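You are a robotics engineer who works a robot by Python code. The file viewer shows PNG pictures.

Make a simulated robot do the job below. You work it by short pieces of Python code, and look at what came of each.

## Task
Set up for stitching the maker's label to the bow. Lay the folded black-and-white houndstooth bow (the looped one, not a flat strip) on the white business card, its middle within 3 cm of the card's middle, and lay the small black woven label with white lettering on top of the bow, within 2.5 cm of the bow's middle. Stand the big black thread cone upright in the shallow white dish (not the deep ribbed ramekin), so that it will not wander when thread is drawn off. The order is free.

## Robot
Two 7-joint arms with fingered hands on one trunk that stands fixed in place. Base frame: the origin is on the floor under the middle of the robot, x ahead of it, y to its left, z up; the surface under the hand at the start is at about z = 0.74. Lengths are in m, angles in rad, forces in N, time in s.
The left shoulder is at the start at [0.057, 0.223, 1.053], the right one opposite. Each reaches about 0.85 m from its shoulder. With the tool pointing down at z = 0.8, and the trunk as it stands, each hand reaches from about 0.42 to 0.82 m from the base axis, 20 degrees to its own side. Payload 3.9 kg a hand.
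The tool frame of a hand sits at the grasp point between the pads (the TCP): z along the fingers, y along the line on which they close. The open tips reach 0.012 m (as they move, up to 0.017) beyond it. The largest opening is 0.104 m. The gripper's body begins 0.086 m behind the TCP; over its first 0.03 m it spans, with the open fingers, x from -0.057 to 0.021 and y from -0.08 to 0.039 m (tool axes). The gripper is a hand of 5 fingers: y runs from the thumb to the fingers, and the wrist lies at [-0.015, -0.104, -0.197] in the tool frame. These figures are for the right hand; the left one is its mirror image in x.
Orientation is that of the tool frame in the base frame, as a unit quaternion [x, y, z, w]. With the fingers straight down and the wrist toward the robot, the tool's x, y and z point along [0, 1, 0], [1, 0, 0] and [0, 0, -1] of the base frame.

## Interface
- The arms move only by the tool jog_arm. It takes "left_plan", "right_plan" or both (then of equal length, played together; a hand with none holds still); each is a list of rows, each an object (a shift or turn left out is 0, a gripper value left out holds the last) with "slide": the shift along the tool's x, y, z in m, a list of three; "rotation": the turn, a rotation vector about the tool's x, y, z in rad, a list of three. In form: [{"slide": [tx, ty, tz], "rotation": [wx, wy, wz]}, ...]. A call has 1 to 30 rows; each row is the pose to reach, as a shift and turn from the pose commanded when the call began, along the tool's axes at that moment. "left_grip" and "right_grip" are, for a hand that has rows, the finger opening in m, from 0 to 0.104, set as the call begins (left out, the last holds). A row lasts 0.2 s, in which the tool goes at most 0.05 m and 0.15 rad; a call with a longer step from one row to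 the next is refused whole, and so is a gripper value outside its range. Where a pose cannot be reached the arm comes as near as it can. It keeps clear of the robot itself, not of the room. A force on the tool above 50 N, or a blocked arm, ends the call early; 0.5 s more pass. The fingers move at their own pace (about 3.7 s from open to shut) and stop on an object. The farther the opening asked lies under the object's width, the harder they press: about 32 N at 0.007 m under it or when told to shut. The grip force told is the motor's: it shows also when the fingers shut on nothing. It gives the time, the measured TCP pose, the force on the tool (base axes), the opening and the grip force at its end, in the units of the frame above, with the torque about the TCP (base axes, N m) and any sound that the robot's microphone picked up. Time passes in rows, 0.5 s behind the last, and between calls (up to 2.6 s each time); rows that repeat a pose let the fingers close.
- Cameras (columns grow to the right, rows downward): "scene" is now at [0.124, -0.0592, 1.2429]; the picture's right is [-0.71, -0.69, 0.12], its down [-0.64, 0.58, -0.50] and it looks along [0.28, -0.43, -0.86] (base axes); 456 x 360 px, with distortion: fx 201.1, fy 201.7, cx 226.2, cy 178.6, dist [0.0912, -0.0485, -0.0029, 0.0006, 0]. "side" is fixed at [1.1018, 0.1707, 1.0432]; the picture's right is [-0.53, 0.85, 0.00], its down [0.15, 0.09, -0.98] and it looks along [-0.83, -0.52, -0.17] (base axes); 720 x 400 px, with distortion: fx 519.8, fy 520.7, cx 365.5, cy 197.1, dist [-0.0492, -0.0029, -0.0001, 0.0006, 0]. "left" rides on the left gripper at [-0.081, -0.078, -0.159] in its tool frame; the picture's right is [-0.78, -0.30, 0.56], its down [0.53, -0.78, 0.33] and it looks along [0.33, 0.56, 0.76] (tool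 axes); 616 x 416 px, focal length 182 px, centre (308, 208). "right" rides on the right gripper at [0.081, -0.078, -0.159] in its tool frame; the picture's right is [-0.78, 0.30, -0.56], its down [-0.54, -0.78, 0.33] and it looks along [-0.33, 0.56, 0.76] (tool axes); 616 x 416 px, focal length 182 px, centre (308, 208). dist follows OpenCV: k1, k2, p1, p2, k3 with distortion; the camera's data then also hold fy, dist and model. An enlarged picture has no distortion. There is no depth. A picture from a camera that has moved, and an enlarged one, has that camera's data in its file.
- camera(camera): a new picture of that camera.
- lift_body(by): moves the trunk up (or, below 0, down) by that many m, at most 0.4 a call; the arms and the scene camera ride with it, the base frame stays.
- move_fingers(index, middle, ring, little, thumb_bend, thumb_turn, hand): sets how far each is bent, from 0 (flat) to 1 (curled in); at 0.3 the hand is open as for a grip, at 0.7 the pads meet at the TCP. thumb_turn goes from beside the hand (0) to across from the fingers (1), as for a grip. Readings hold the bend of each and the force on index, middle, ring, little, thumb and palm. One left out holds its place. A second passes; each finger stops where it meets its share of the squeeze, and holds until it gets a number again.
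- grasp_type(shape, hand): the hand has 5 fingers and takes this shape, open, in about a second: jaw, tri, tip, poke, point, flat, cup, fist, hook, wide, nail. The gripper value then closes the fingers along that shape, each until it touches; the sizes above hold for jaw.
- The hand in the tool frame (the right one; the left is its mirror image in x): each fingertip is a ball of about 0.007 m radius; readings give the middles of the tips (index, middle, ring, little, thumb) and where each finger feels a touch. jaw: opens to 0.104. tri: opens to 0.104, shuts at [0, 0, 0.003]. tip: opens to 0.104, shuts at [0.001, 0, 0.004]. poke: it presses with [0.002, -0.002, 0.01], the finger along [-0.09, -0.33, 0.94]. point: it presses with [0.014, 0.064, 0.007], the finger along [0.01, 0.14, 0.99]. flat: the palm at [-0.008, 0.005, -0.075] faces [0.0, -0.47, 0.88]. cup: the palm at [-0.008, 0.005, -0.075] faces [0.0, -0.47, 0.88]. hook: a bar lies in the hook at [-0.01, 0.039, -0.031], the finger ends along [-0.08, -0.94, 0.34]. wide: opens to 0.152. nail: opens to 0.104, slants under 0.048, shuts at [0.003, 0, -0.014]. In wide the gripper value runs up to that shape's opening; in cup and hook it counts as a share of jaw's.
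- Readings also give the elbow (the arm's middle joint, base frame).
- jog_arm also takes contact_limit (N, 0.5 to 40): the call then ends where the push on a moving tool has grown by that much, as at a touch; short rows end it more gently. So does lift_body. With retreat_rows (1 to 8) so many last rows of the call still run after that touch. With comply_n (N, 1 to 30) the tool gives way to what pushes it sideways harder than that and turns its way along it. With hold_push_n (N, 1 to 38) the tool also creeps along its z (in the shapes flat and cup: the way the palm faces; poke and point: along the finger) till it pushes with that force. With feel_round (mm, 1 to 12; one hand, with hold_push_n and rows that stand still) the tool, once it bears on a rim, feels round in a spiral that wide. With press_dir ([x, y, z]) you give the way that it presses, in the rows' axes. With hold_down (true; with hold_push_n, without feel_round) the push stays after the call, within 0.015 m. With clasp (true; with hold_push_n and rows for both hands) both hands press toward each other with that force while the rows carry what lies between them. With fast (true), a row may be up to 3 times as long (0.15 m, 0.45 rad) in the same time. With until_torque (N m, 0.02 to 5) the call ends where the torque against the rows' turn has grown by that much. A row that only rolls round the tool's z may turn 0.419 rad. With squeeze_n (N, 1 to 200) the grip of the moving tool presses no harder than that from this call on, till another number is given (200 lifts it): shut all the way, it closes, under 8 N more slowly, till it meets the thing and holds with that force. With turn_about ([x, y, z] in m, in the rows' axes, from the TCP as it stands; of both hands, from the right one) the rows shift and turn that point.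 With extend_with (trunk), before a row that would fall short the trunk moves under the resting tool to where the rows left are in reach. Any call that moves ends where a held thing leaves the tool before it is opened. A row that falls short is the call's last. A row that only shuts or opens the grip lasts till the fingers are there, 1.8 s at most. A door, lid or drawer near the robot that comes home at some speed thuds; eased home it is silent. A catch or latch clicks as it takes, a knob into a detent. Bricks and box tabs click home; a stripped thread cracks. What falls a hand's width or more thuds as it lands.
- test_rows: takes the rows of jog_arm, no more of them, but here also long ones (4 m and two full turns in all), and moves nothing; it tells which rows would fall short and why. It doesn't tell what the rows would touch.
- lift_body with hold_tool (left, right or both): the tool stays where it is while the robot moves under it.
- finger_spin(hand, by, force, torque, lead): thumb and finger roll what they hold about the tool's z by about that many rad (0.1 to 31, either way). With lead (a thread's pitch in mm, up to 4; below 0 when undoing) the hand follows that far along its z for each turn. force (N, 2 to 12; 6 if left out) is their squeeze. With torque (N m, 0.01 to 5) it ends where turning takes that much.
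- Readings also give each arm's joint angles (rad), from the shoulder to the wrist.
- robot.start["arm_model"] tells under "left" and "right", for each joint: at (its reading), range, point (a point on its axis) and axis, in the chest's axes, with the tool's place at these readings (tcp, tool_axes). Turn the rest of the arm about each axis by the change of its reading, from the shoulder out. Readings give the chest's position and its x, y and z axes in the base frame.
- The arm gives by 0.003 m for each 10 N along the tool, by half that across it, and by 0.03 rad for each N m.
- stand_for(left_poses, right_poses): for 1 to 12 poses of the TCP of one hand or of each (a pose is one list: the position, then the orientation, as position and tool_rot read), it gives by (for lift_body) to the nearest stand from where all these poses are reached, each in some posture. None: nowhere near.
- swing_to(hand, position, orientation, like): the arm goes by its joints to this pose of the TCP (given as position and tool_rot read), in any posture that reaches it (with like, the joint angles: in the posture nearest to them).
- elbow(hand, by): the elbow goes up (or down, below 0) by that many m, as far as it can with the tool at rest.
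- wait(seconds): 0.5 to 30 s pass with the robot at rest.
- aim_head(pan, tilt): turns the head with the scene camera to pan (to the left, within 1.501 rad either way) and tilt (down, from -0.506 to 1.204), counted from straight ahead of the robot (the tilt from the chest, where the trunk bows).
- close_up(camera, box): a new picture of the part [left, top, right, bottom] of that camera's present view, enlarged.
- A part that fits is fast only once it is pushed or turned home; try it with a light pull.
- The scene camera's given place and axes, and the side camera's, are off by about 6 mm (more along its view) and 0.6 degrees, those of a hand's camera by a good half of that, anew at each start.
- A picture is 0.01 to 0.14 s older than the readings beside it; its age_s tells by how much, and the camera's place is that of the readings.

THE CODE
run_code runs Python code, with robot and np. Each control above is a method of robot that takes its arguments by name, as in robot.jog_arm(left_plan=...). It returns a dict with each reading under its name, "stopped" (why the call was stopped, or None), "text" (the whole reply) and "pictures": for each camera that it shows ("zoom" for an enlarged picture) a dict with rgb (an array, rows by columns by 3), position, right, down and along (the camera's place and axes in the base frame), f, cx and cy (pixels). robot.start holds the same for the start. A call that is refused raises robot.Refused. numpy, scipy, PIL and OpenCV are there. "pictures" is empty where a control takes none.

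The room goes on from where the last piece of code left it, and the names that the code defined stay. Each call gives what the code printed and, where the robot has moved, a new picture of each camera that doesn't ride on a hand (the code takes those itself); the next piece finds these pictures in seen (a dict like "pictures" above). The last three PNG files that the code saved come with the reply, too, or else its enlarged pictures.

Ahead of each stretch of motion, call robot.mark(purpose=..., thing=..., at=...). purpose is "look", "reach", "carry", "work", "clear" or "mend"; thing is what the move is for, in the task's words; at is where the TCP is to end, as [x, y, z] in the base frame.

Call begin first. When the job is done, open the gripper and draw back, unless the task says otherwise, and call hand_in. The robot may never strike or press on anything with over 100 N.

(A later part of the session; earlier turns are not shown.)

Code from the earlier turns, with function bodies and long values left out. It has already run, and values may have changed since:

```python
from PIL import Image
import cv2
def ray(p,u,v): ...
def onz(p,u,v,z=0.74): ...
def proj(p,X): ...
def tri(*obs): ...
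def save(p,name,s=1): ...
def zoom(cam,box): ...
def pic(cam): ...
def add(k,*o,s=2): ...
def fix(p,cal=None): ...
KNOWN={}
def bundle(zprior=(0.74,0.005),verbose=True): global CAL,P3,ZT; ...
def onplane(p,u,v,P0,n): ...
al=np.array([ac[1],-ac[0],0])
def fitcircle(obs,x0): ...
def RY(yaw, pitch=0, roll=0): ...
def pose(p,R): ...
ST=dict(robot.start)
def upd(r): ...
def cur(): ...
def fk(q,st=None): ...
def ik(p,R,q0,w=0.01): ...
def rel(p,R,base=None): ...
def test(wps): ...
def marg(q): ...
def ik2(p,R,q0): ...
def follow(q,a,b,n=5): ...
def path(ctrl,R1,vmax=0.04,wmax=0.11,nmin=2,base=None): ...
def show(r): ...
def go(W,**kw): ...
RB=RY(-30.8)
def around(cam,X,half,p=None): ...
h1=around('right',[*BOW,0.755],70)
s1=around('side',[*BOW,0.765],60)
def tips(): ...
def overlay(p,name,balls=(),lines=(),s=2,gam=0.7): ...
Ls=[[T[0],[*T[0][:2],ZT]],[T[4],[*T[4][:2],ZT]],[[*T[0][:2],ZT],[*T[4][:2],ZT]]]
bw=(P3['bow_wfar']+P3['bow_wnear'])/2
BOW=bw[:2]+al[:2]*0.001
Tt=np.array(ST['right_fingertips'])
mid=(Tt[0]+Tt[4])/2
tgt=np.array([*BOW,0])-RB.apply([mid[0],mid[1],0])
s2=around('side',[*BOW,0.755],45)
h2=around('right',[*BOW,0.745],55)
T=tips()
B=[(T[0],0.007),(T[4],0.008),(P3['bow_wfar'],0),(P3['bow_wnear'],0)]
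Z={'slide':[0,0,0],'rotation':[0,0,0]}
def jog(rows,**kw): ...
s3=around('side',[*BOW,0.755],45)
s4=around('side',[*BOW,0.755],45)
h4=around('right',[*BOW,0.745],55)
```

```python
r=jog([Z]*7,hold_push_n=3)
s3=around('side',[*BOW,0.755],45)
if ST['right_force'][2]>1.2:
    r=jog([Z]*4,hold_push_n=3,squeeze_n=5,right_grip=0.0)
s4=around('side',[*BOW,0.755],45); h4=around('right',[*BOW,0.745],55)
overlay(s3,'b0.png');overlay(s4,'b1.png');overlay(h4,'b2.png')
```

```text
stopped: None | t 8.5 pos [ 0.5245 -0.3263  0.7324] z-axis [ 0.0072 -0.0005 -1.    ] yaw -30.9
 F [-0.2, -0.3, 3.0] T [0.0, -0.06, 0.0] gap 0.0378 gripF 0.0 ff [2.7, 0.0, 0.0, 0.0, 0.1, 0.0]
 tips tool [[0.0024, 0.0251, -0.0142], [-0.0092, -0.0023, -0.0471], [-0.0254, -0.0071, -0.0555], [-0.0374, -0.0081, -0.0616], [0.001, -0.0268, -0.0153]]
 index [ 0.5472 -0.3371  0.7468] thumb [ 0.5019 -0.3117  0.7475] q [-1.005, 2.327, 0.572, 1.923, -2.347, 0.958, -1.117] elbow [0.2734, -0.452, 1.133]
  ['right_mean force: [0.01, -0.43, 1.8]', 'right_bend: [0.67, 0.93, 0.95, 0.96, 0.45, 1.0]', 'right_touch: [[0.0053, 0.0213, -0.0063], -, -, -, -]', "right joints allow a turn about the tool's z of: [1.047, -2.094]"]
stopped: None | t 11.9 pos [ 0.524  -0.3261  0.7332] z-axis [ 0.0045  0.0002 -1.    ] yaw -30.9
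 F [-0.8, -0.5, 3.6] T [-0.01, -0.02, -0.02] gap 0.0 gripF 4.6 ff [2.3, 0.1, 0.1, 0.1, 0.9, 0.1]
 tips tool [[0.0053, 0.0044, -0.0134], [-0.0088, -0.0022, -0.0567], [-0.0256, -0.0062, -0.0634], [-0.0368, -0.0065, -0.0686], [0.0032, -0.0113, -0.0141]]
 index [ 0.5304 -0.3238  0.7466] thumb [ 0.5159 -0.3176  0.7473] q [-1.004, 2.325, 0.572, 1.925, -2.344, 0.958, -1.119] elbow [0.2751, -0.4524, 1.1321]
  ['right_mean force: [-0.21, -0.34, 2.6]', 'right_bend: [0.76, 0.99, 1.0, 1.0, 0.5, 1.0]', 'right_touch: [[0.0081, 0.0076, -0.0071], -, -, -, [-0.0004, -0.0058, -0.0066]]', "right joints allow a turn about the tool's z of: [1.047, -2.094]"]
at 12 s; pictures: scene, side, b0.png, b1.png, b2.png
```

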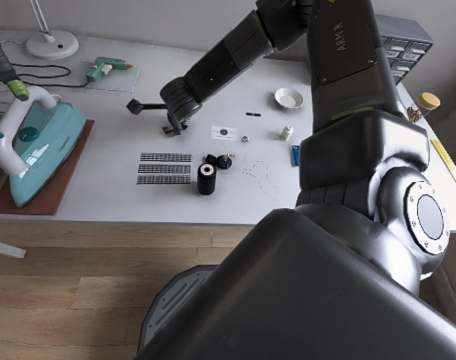

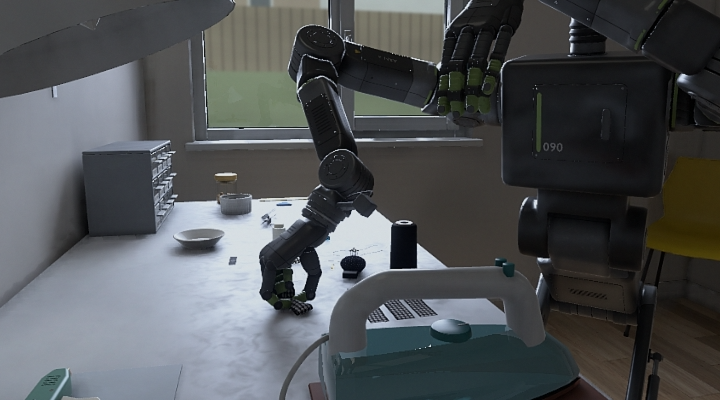

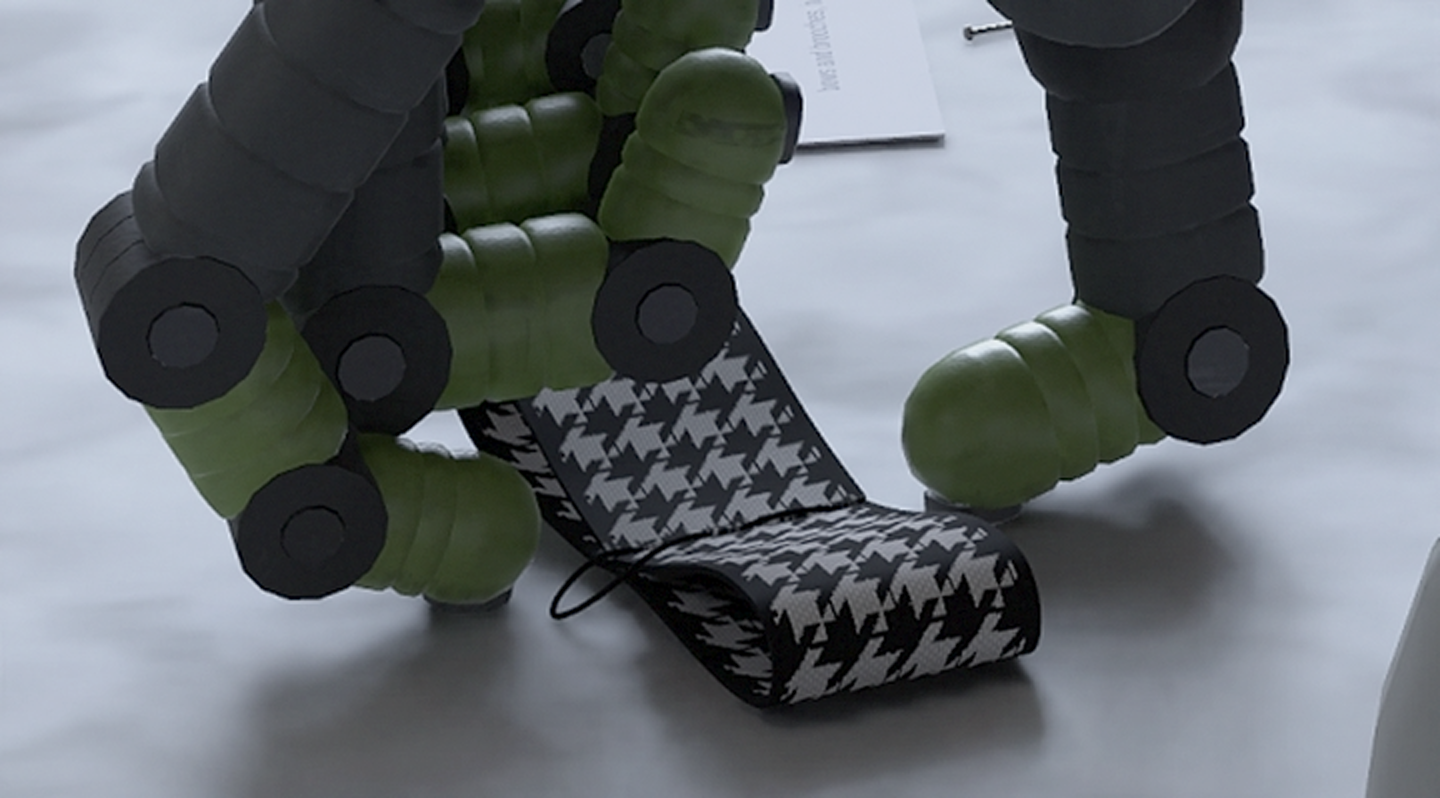

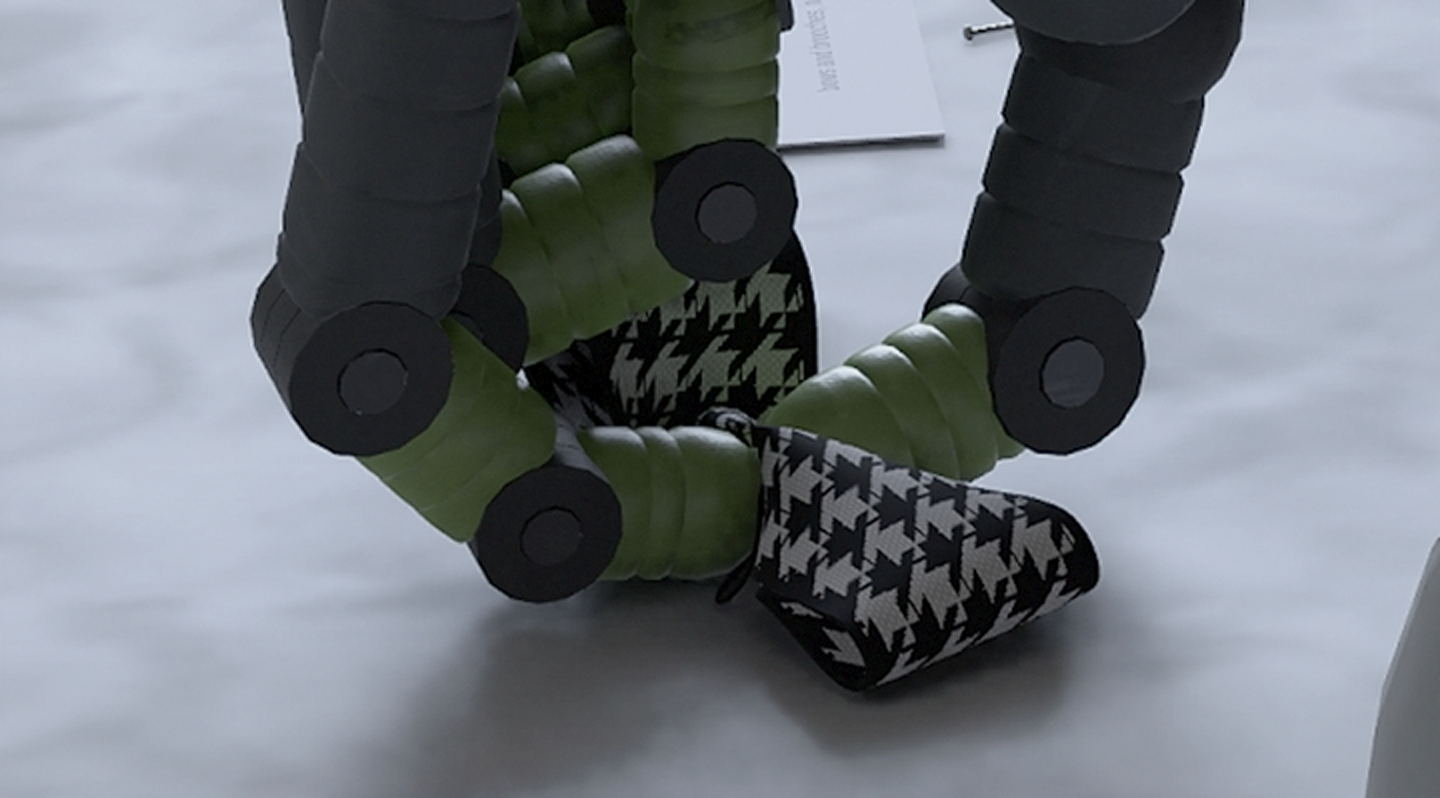

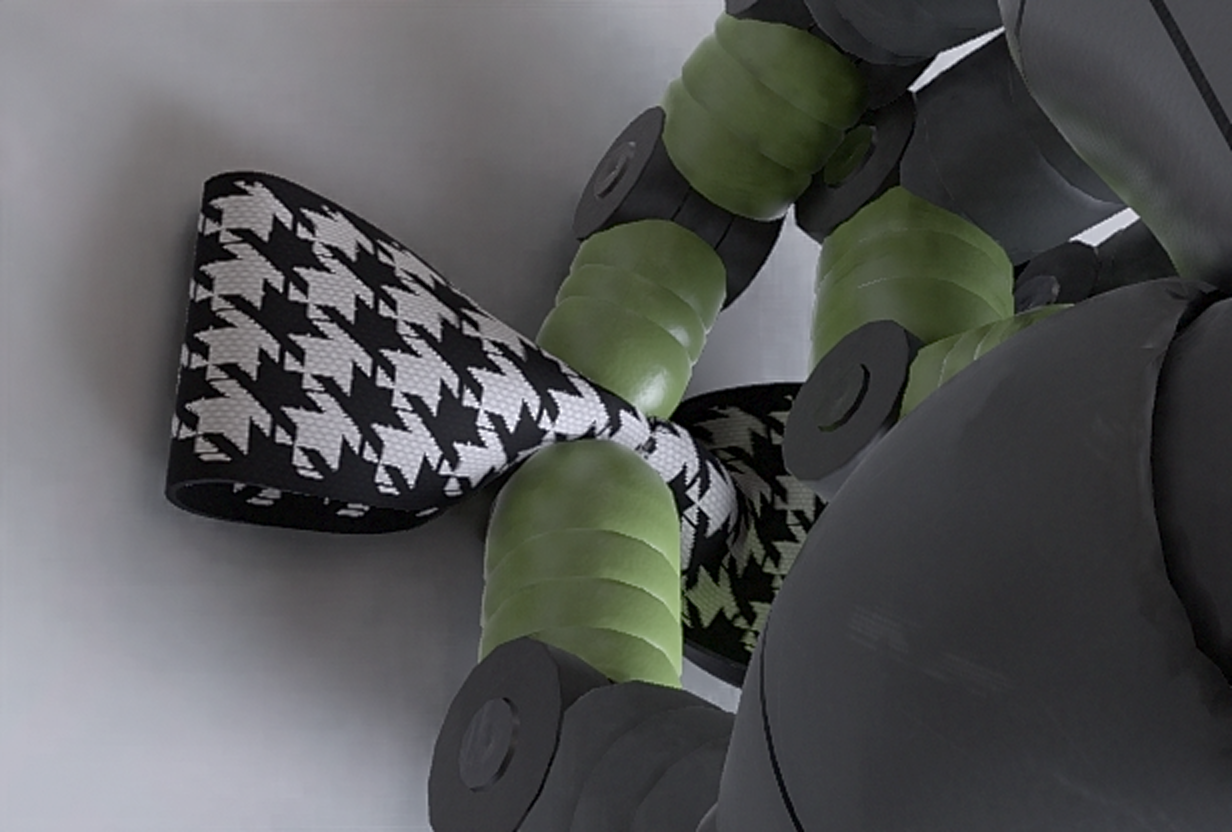

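```python
CARD=np.mean([P3[k] for k in P3 if k.startswith('card')],0)[:2]; LAB=np.mean([P3[k] for k in P3 if k.startswith('lab')],0)[:2]
print(CARD,LAB)
robot.mark(purpose='carry',thing='folded houndstooth bow',at=[float(CARD[0]),float(CARD[1]),0.736])
r=jog([{'slide':[0,0,-0.008*i]} for i in range(1,5)])
p,_=cur()
s4=around('side',p+[0,0,0.005],50); h4=around('right',p+[0,0,0.01],65); c4=around('scene',p+[0,0,0.01],35)
overlay(c4,'b0.png');overlay(s4,'b1.png');overlay(h4,'b2.png')
```

```text
[ 0.4094 -0.4306] [ 0.4041 -0.5727]
stopped: None | t 13.3 pos [ 0.5226 -0.3257  0.7649] z-axis [ 0.0045  0.0002 -1.    ] yaw -30.9
 F [-0.3, -0.2, 0.1] T [0.02, 0.01, 0.01] gap 0.0 gripF 5.3 ff [0.1, 0.0, 0.1, 0.1, 0.0, 0.0]
 tips tool [[0.0048, 0.0036, -0.0129], [-0.009, -0.0014, -0.0571], [-0.0244, -0.0051, -0.0646], [-0.0368, -0.0065, -0.0686], [0.0032, -0.0113, -0.0141]]
 index [ 0.5281 -0.3234  0.7778] thumb [ 0.5145 -0.3172  0.779 ] q [-0.904, 2.309, 0.56, 1.965, -2.267, 0.977, -1.182] elbow [0.2613, -0.4571, 1.1544]
  ['right_bend: [0.76, 1.0, 1.0, 1.0, 0.5, 1.0]', "right joints allow a turn about the tool's z of: [1.222, -2.094]"]
at 14 s; pictures: scene, side, b0.png, b1.png, b2.png
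```

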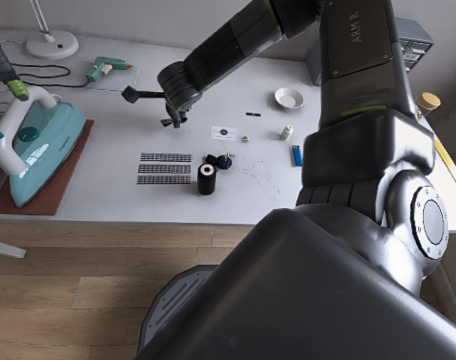

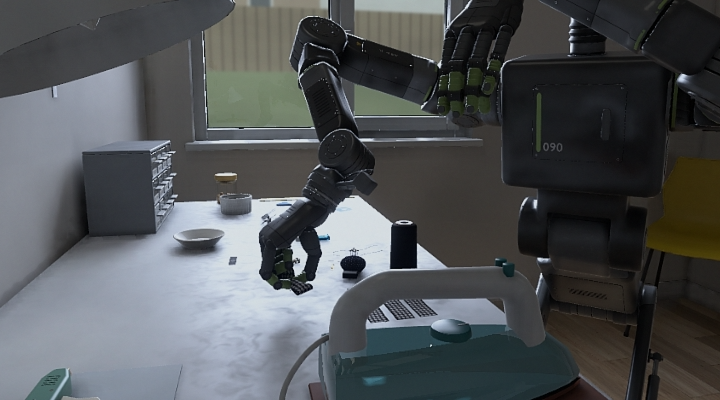

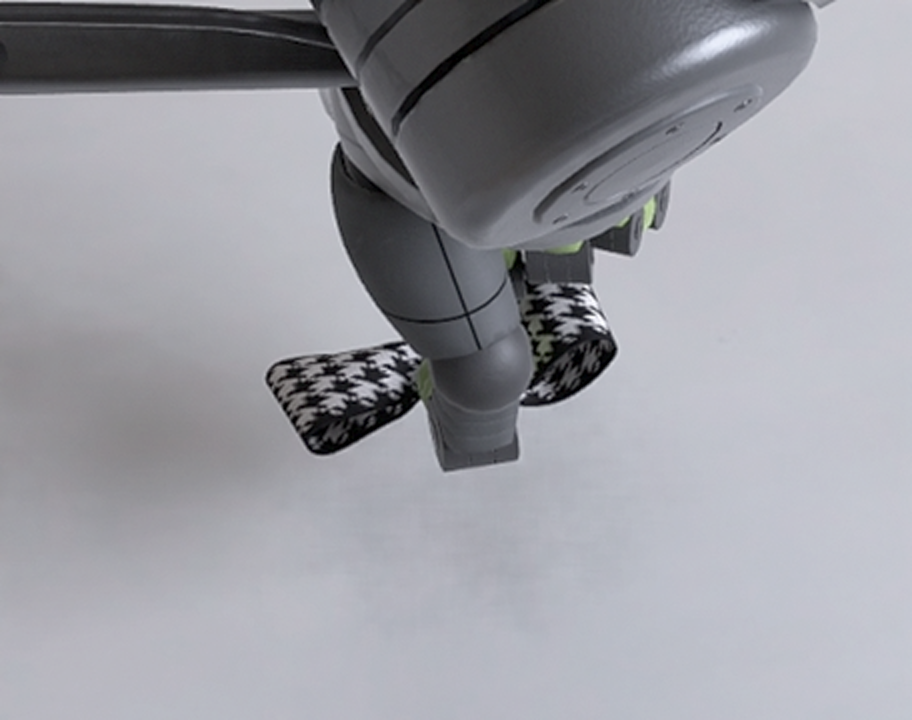

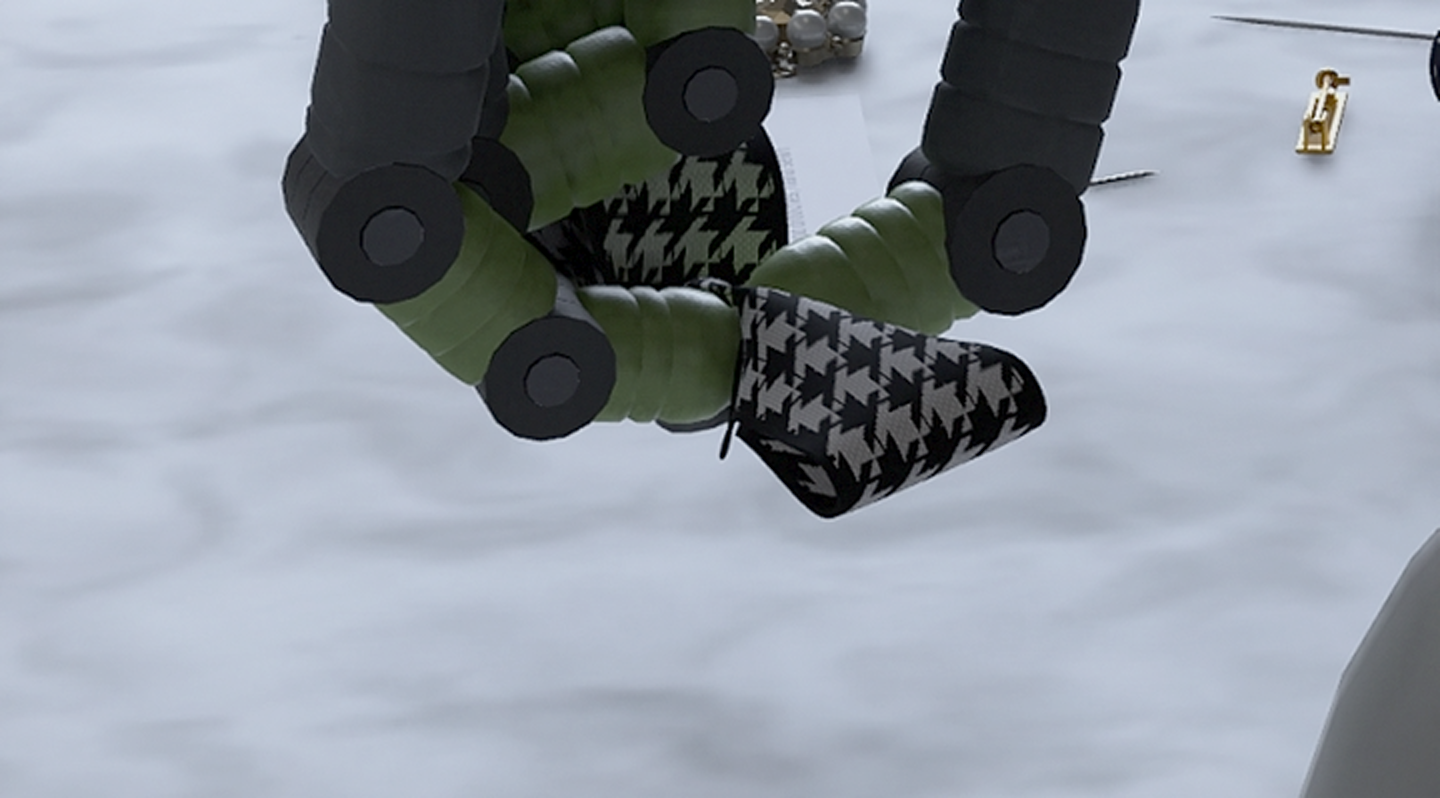

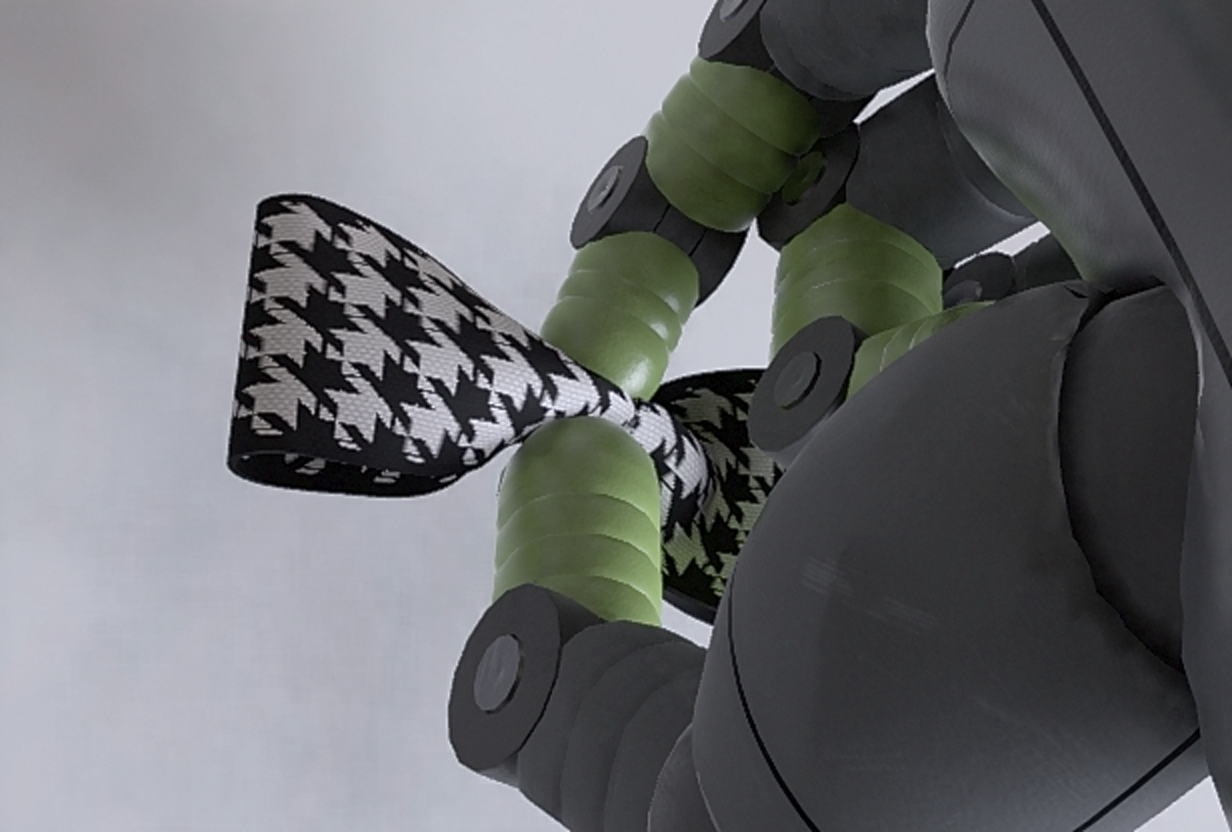

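```python
RC=RY(-46.8)
tgt=np.array([*CARD,0.7362])-RC.apply([0.003,-0.002,0])
p,_=cur()
W=path([p*0.5+tgt*0.5+[0,0,0.028],tgt+[0,0,0.045],tgt],RC,vmax=0.025)
print(len(W),test(W)['text'])
r=go(W,contact_limit=None) if False else go(W)
p,_=cur()
s4=around('side',p+[0,0,0.015],50); h4=around('right',p+[0,0,0.01],80); c4=around('scene',p+[0,0,0.01],35)
overlay(c4,'b0.png');overlay(s4,'b1.png');overlay(h4,'b2.png')
```

```text
11 every row is in reach
right fingertips at the last pose, as now bent (base frame): [[0.416, -0.434, 0.749], [0.402, -0.439, 0.793], [0.388, -0.448, 0.8], [0.378, -0.456, 0.805], [0.404, -0.424, 0.751]]
stopped: None | t 16.3 pos [ 0.4094 -0.4346  0.7353] z-axis [-0.0019 -0.0007 -1.    ] yaw -46.9
 F [0.2, -0.5, 0.5] T [-0.02, -0.03, -0.02] gap 0.0 gripF 5.3 ff [0.0, 0.0, 0.1, 0.0, 0.0, 0.1]
 tips tool [[0.0048, 0.0036, -0.0129], [-0.009, -0.0014, -0.0571], [-0.0244, -0.0051, -0.0646], [-0.0368, -0.0065, -0.0686], [0.0025, -0.0116, -0.0153]]
 index [ 0.4154 -0.4339  0.7482] thumb [ 0.4033 -0.4244  0.7506] q [-0.665, 1.854, 0.271, 2.182, -2.473, 1.157, -1.148] elbow [0.1406, -0.5355, 1.1058]
  ['right_bend: [0.76, 1.0, 1.0, 1.0, 0.5, 1.0]', "right joints allow a turn about the tool's z of: [5.061, -0.175]"]
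at 16 s; pictures: scene, side, b0.png, b1.png, b2.png
```

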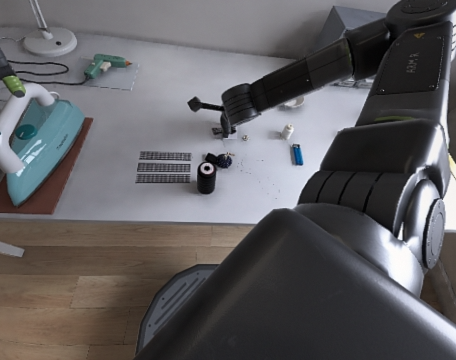

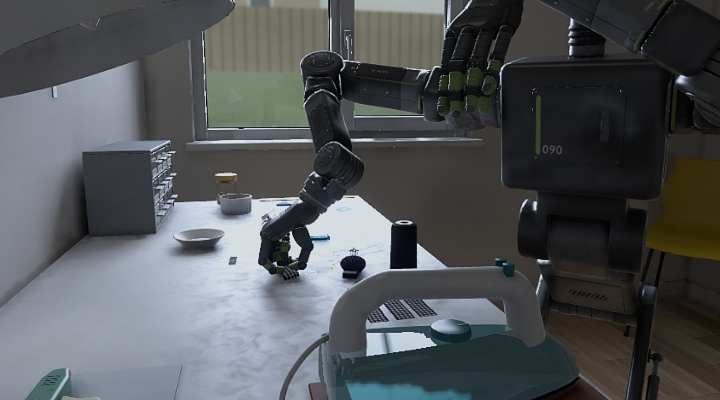

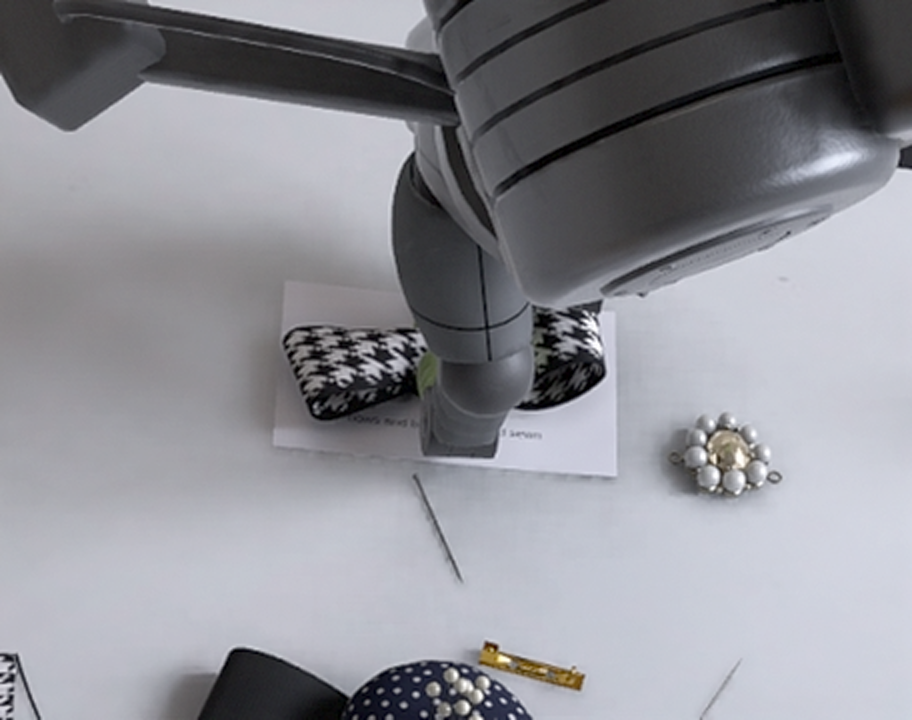

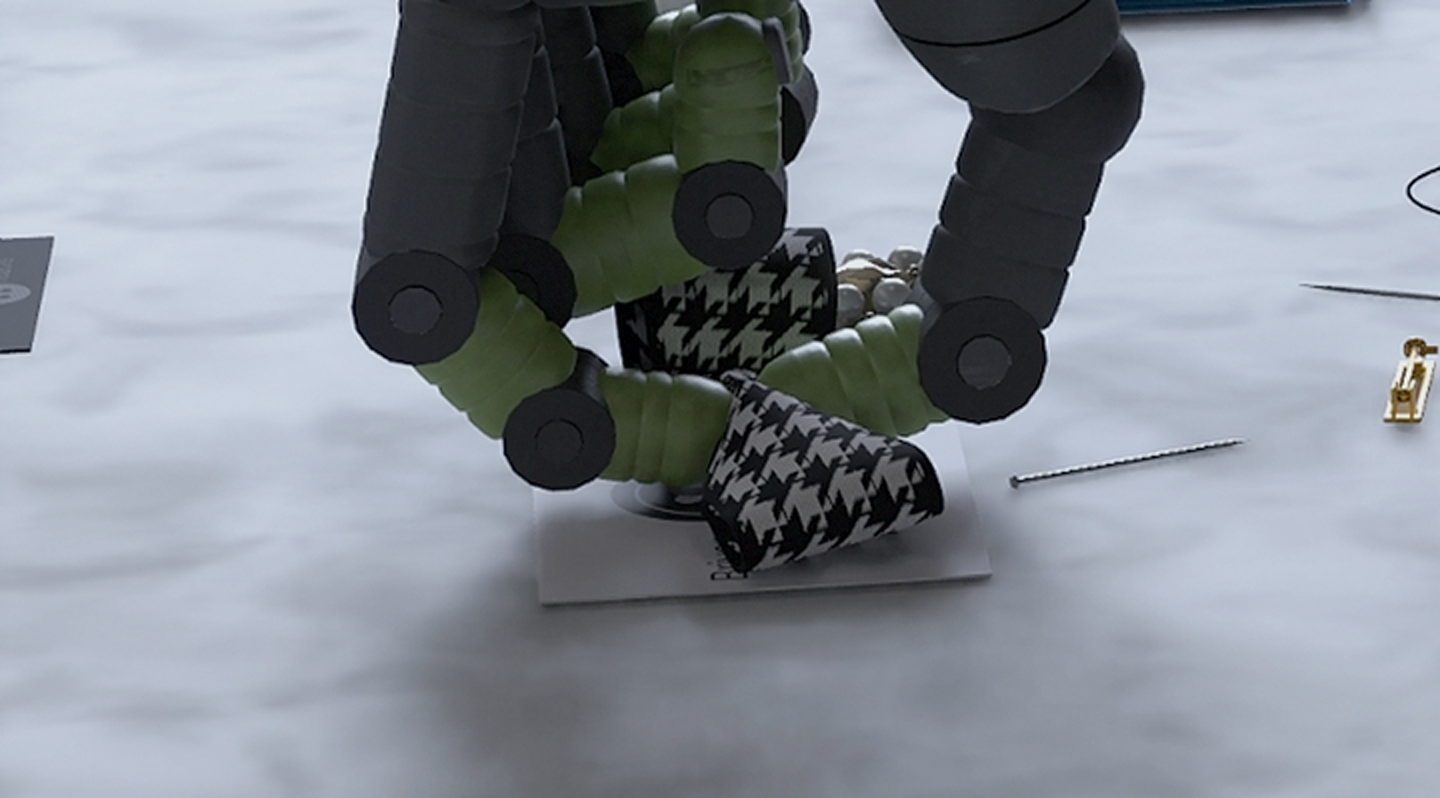

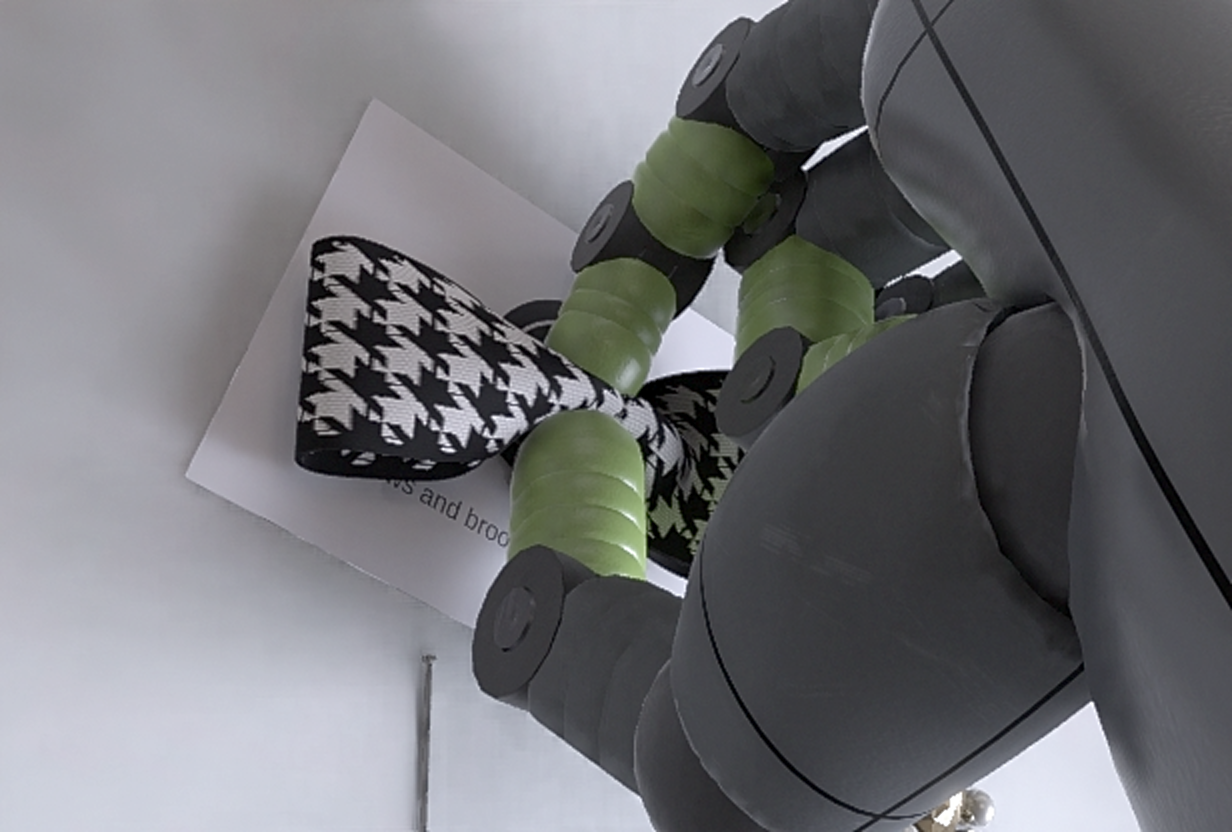

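```python
p,_=cur()
robot.mark(purpose='clear',thing='folded houndstooth bow',at=[float(p[0]),float(p[1]),0.765])
r=jog([Z],right_grip=0.038)
s4=around('side',p+[0,0,0.015],50); h4=around('right',p+[0,0,0.01],80); c4=around('scene',p+[0,0,0.01],35)
overlay(c4,'b0.png');overlay(s4,'b1.png');overlay(h4,'b2.png')
```

```text
stopped: None | t 17.5 pos [ 0.4094 -0.4345  0.7354] z-axis [-0.0019 -0.0007 -1.    ] yaw -46.9
 F [0.0, -0.3, 0.2] T [0.02, -0.02, -0.01] gap 0.0384 gripF 0.1 ff [0.0, 0.0, 0.1, 0.1, 0.1, 0.1]
 tips tool [[0.001, 0.0262, -0.0139], [-0.0091, -0.0048, -0.0469], [-0.0246, -0.0065, -0.0548], [-0.0369, -0.0081, -0.0622], [0.0023, -0.027, -0.0159]]
 index [ 0.428  -0.4529  0.7493] thumb [ 0.3927 -0.4132  0.7513] q [-0.665, 1.854, 0.271, 2.182, -2.473, 1.159, -1.148] elbow [0.1406, -0.5355, 1.1058]
  ['right_mean force: [0.0, 0.1, 0.03]', 'right_bend: [0.65, 0.93, 0.95, 0.97, 0.44, 1.0]', "right joints allow a turn about the tool's z of: [5.061, -0.175]"]
at 18 s; pictures: scene, side, b0.png, b1.png, b2.png
```

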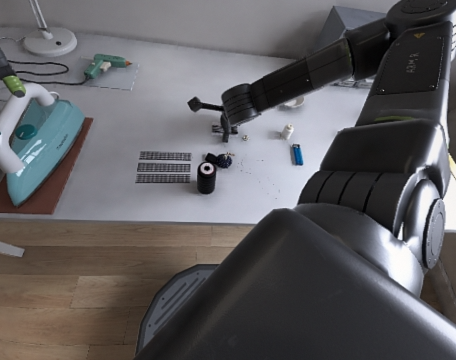

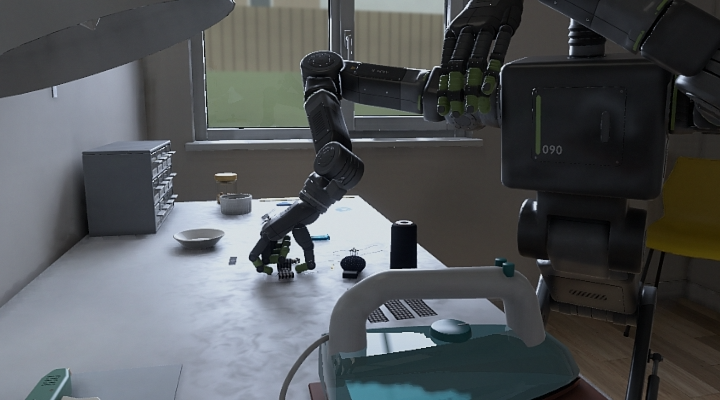

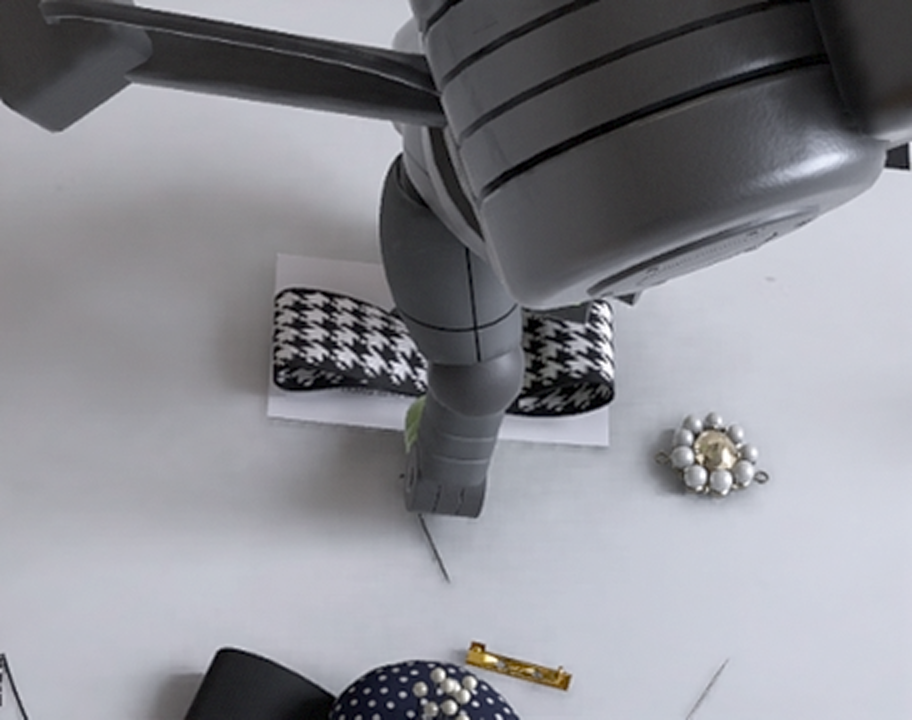

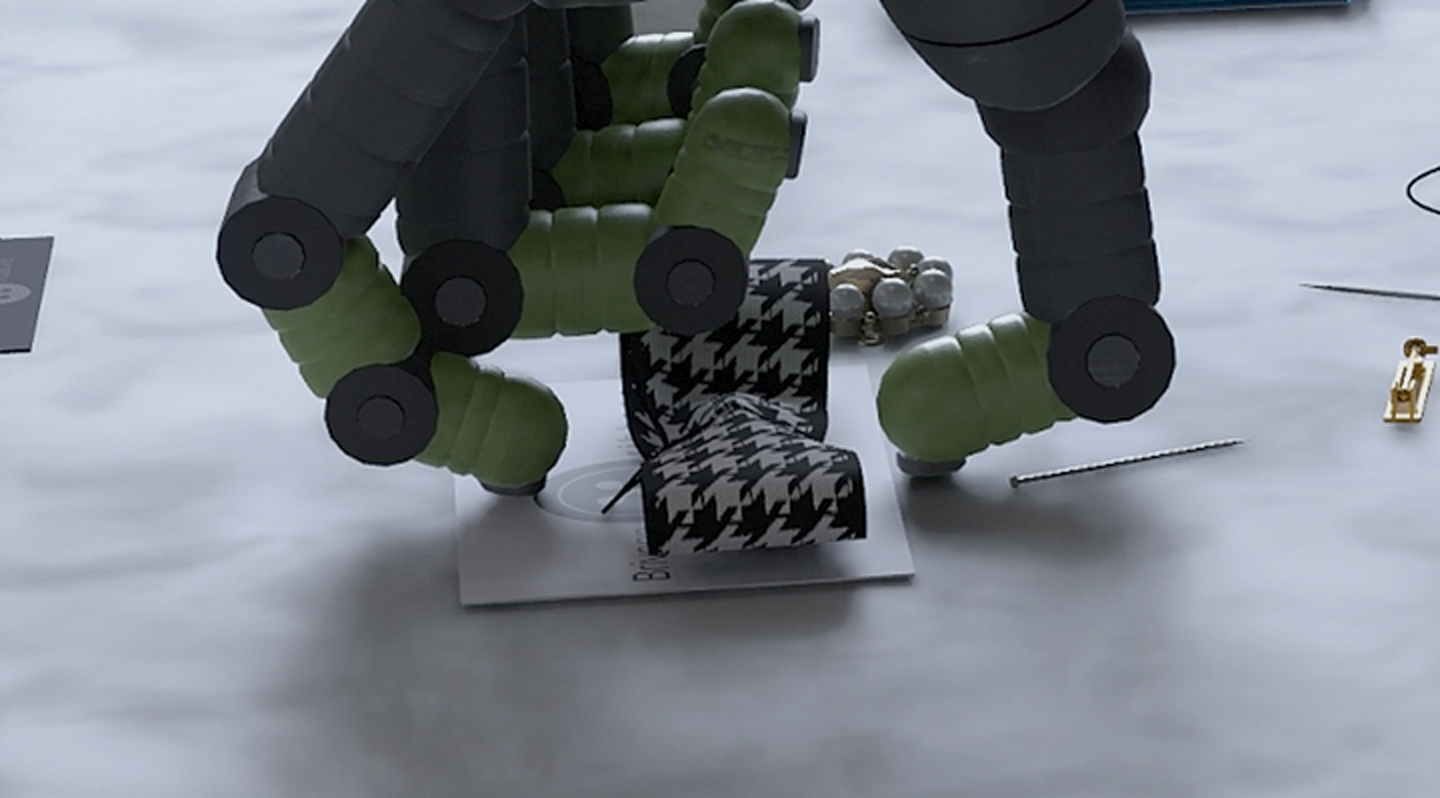

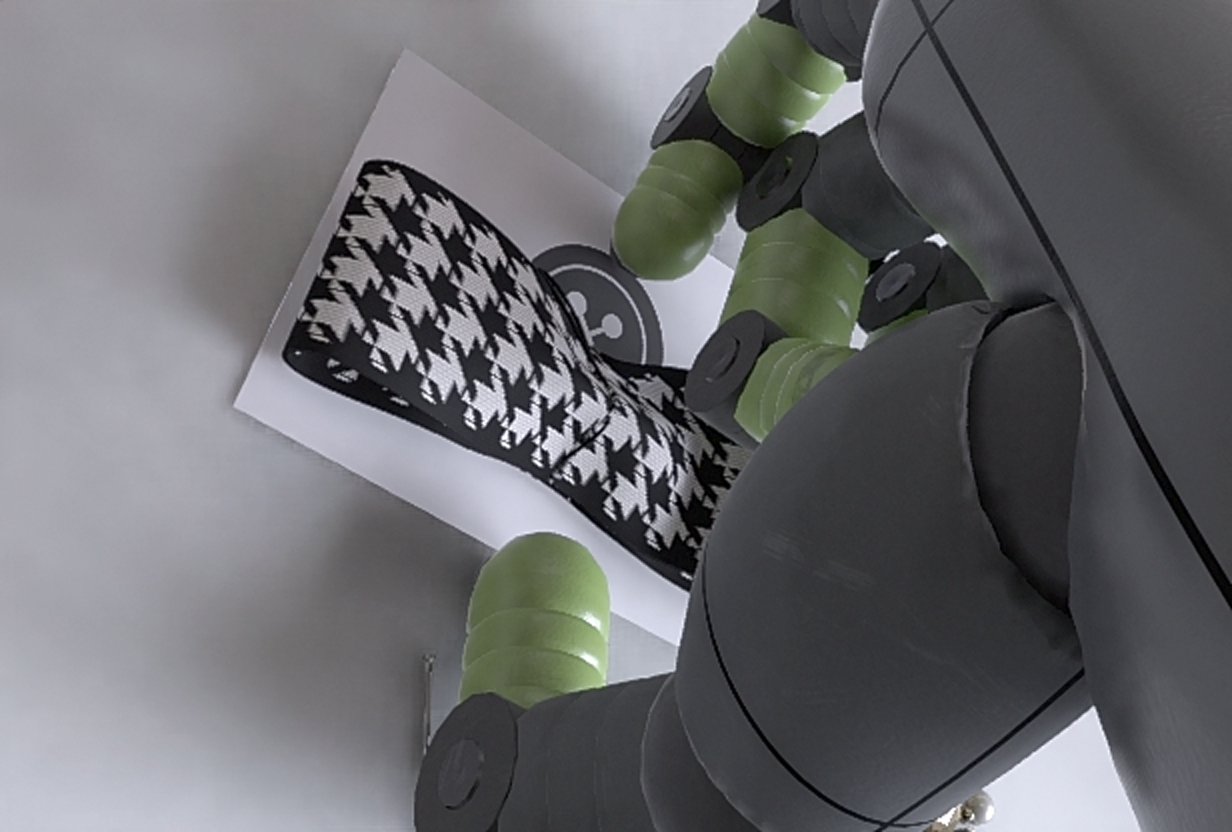

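```python
r=jog([{'slide':[0,0,-d]} for d in (0.008,0.020,0.032)])
RL=RY(-47.5)
pre=np.array([*LAB,0.745])-RL.apply([0.003,-0.001,0])
robot.mark(purpose='reach',thing='black woven label',at=[float(pre[0]),float(pre[1]),0.733])
p,_=cur()
W=path([p*0.6+pre*0.4+[0,0,0.022],pre+[0,0,0.03],pre],RL,vmax=0.03)
print(len(W),test(W)['text'])
r=go(W,right_grip=0.025)
s5=around('side',[*(LAB*0.5+CARD*0.5),0.755],60); h5=around('right',[*LAB,0.745],55); c5=around('scene',[*CARD,0.745],25)
T=tips();B=[(T[0],0.007),(T[4],0.008)]+[(P3[k],0) for k in P3 if k.startswith('lab')]
Ls=[[T[0],[*T[0][:2],ZT]],[T[4],[*T[4][:2],ZT]],[[*T[0][:2],ZT],[*T[4][:2],ZT]]]
overlay(c5,'b0.png');overlay(s5,'b1.png',B,Ls);overlay(h5,'b2.png',B,Ls)
```

```text
stopped: None | t 18.5 pos [ 0.4094 -0.4339  0.7682] z-axis [-0.0007  0.0019 -1.    ] yaw -46.9
 F [-0.5, -0.1, -0.5] T [0.0, -0.02, -0.03] gap 0.0399 gripF 0.0 ff [0.1, 0.0, 0.0, 0.1, 0.0, 0.0]
 tips tool [[0.001, 0.0262, -0.0139], [-0.0091, -0.0048, -0.0469], [-0.0246, -0.0065, -0.0548], [-0.0369, -0.0081, -0.0622], [0.0023, -0.027, -0.0159]]
 index [ 0.428  -0.4524  0.7821] thumb [ 0.3927 -0.4126  0.7842] q [-0.529, 1.773, 0.276, 2.22, -2.396, 1.244, -1.283] elbow [0.1151, -0.5412, 1.0957]
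  ['right_bend: [0.65, 0.93, 0.95, 0.96, 0.44, 1.0]', "right joints allow a turn about the tool's z of: [5.061, -0.175]"]
8 every row is in reach
right fingertips at the last pose, as now bent (base frame): [[0.422, -0.594, 0.759], [0.393, -0.579, 0.792], [0.38, -0.588, 0.8], [0.37, -0.595, 0.807], [0.386, -0.555, 0.76]]
stopped: None | t 20.6 pos [ 0.403  -0.5765  0.7445] z-axis [-0.0026  0.0011 -1.    ] yaw -47.3
 F [0.0, 0.6, -0.6] T [-0.02, -0.01, 0.06] gap 0.0237 gripF 0.1 ff [0.0, 0.0, 0.1, 0.0, 0.0, 0.1]
 tips tool [[0.0023, 0.02, -0.0132], [-0.0091, -0.0048, -0.0469], [-0.0246, -0.0065, -0.0548], [-0.0363, -0.0088, -0.0618], [0.0017, -0.0203, -0.0149]]
 index [ 0.4183 -0.5897  0.7576] thumb [ 0.3905 -0.5604  0.7595] q [-0.415, 1.244, 0.464, 1.888, -2.443, 1.197, -2.033] elbow [0.0195, -0.5384, 0.9636]
  ['right_bend: [0.71, 0.93, 0.95, 0.96, 0.5, 1.0]', "right joints allow a turn about the tool's z of: [5.236, -0.698]"]
at 21 s; pictures: scene, side, b0.png, b1.png, b2.png
```

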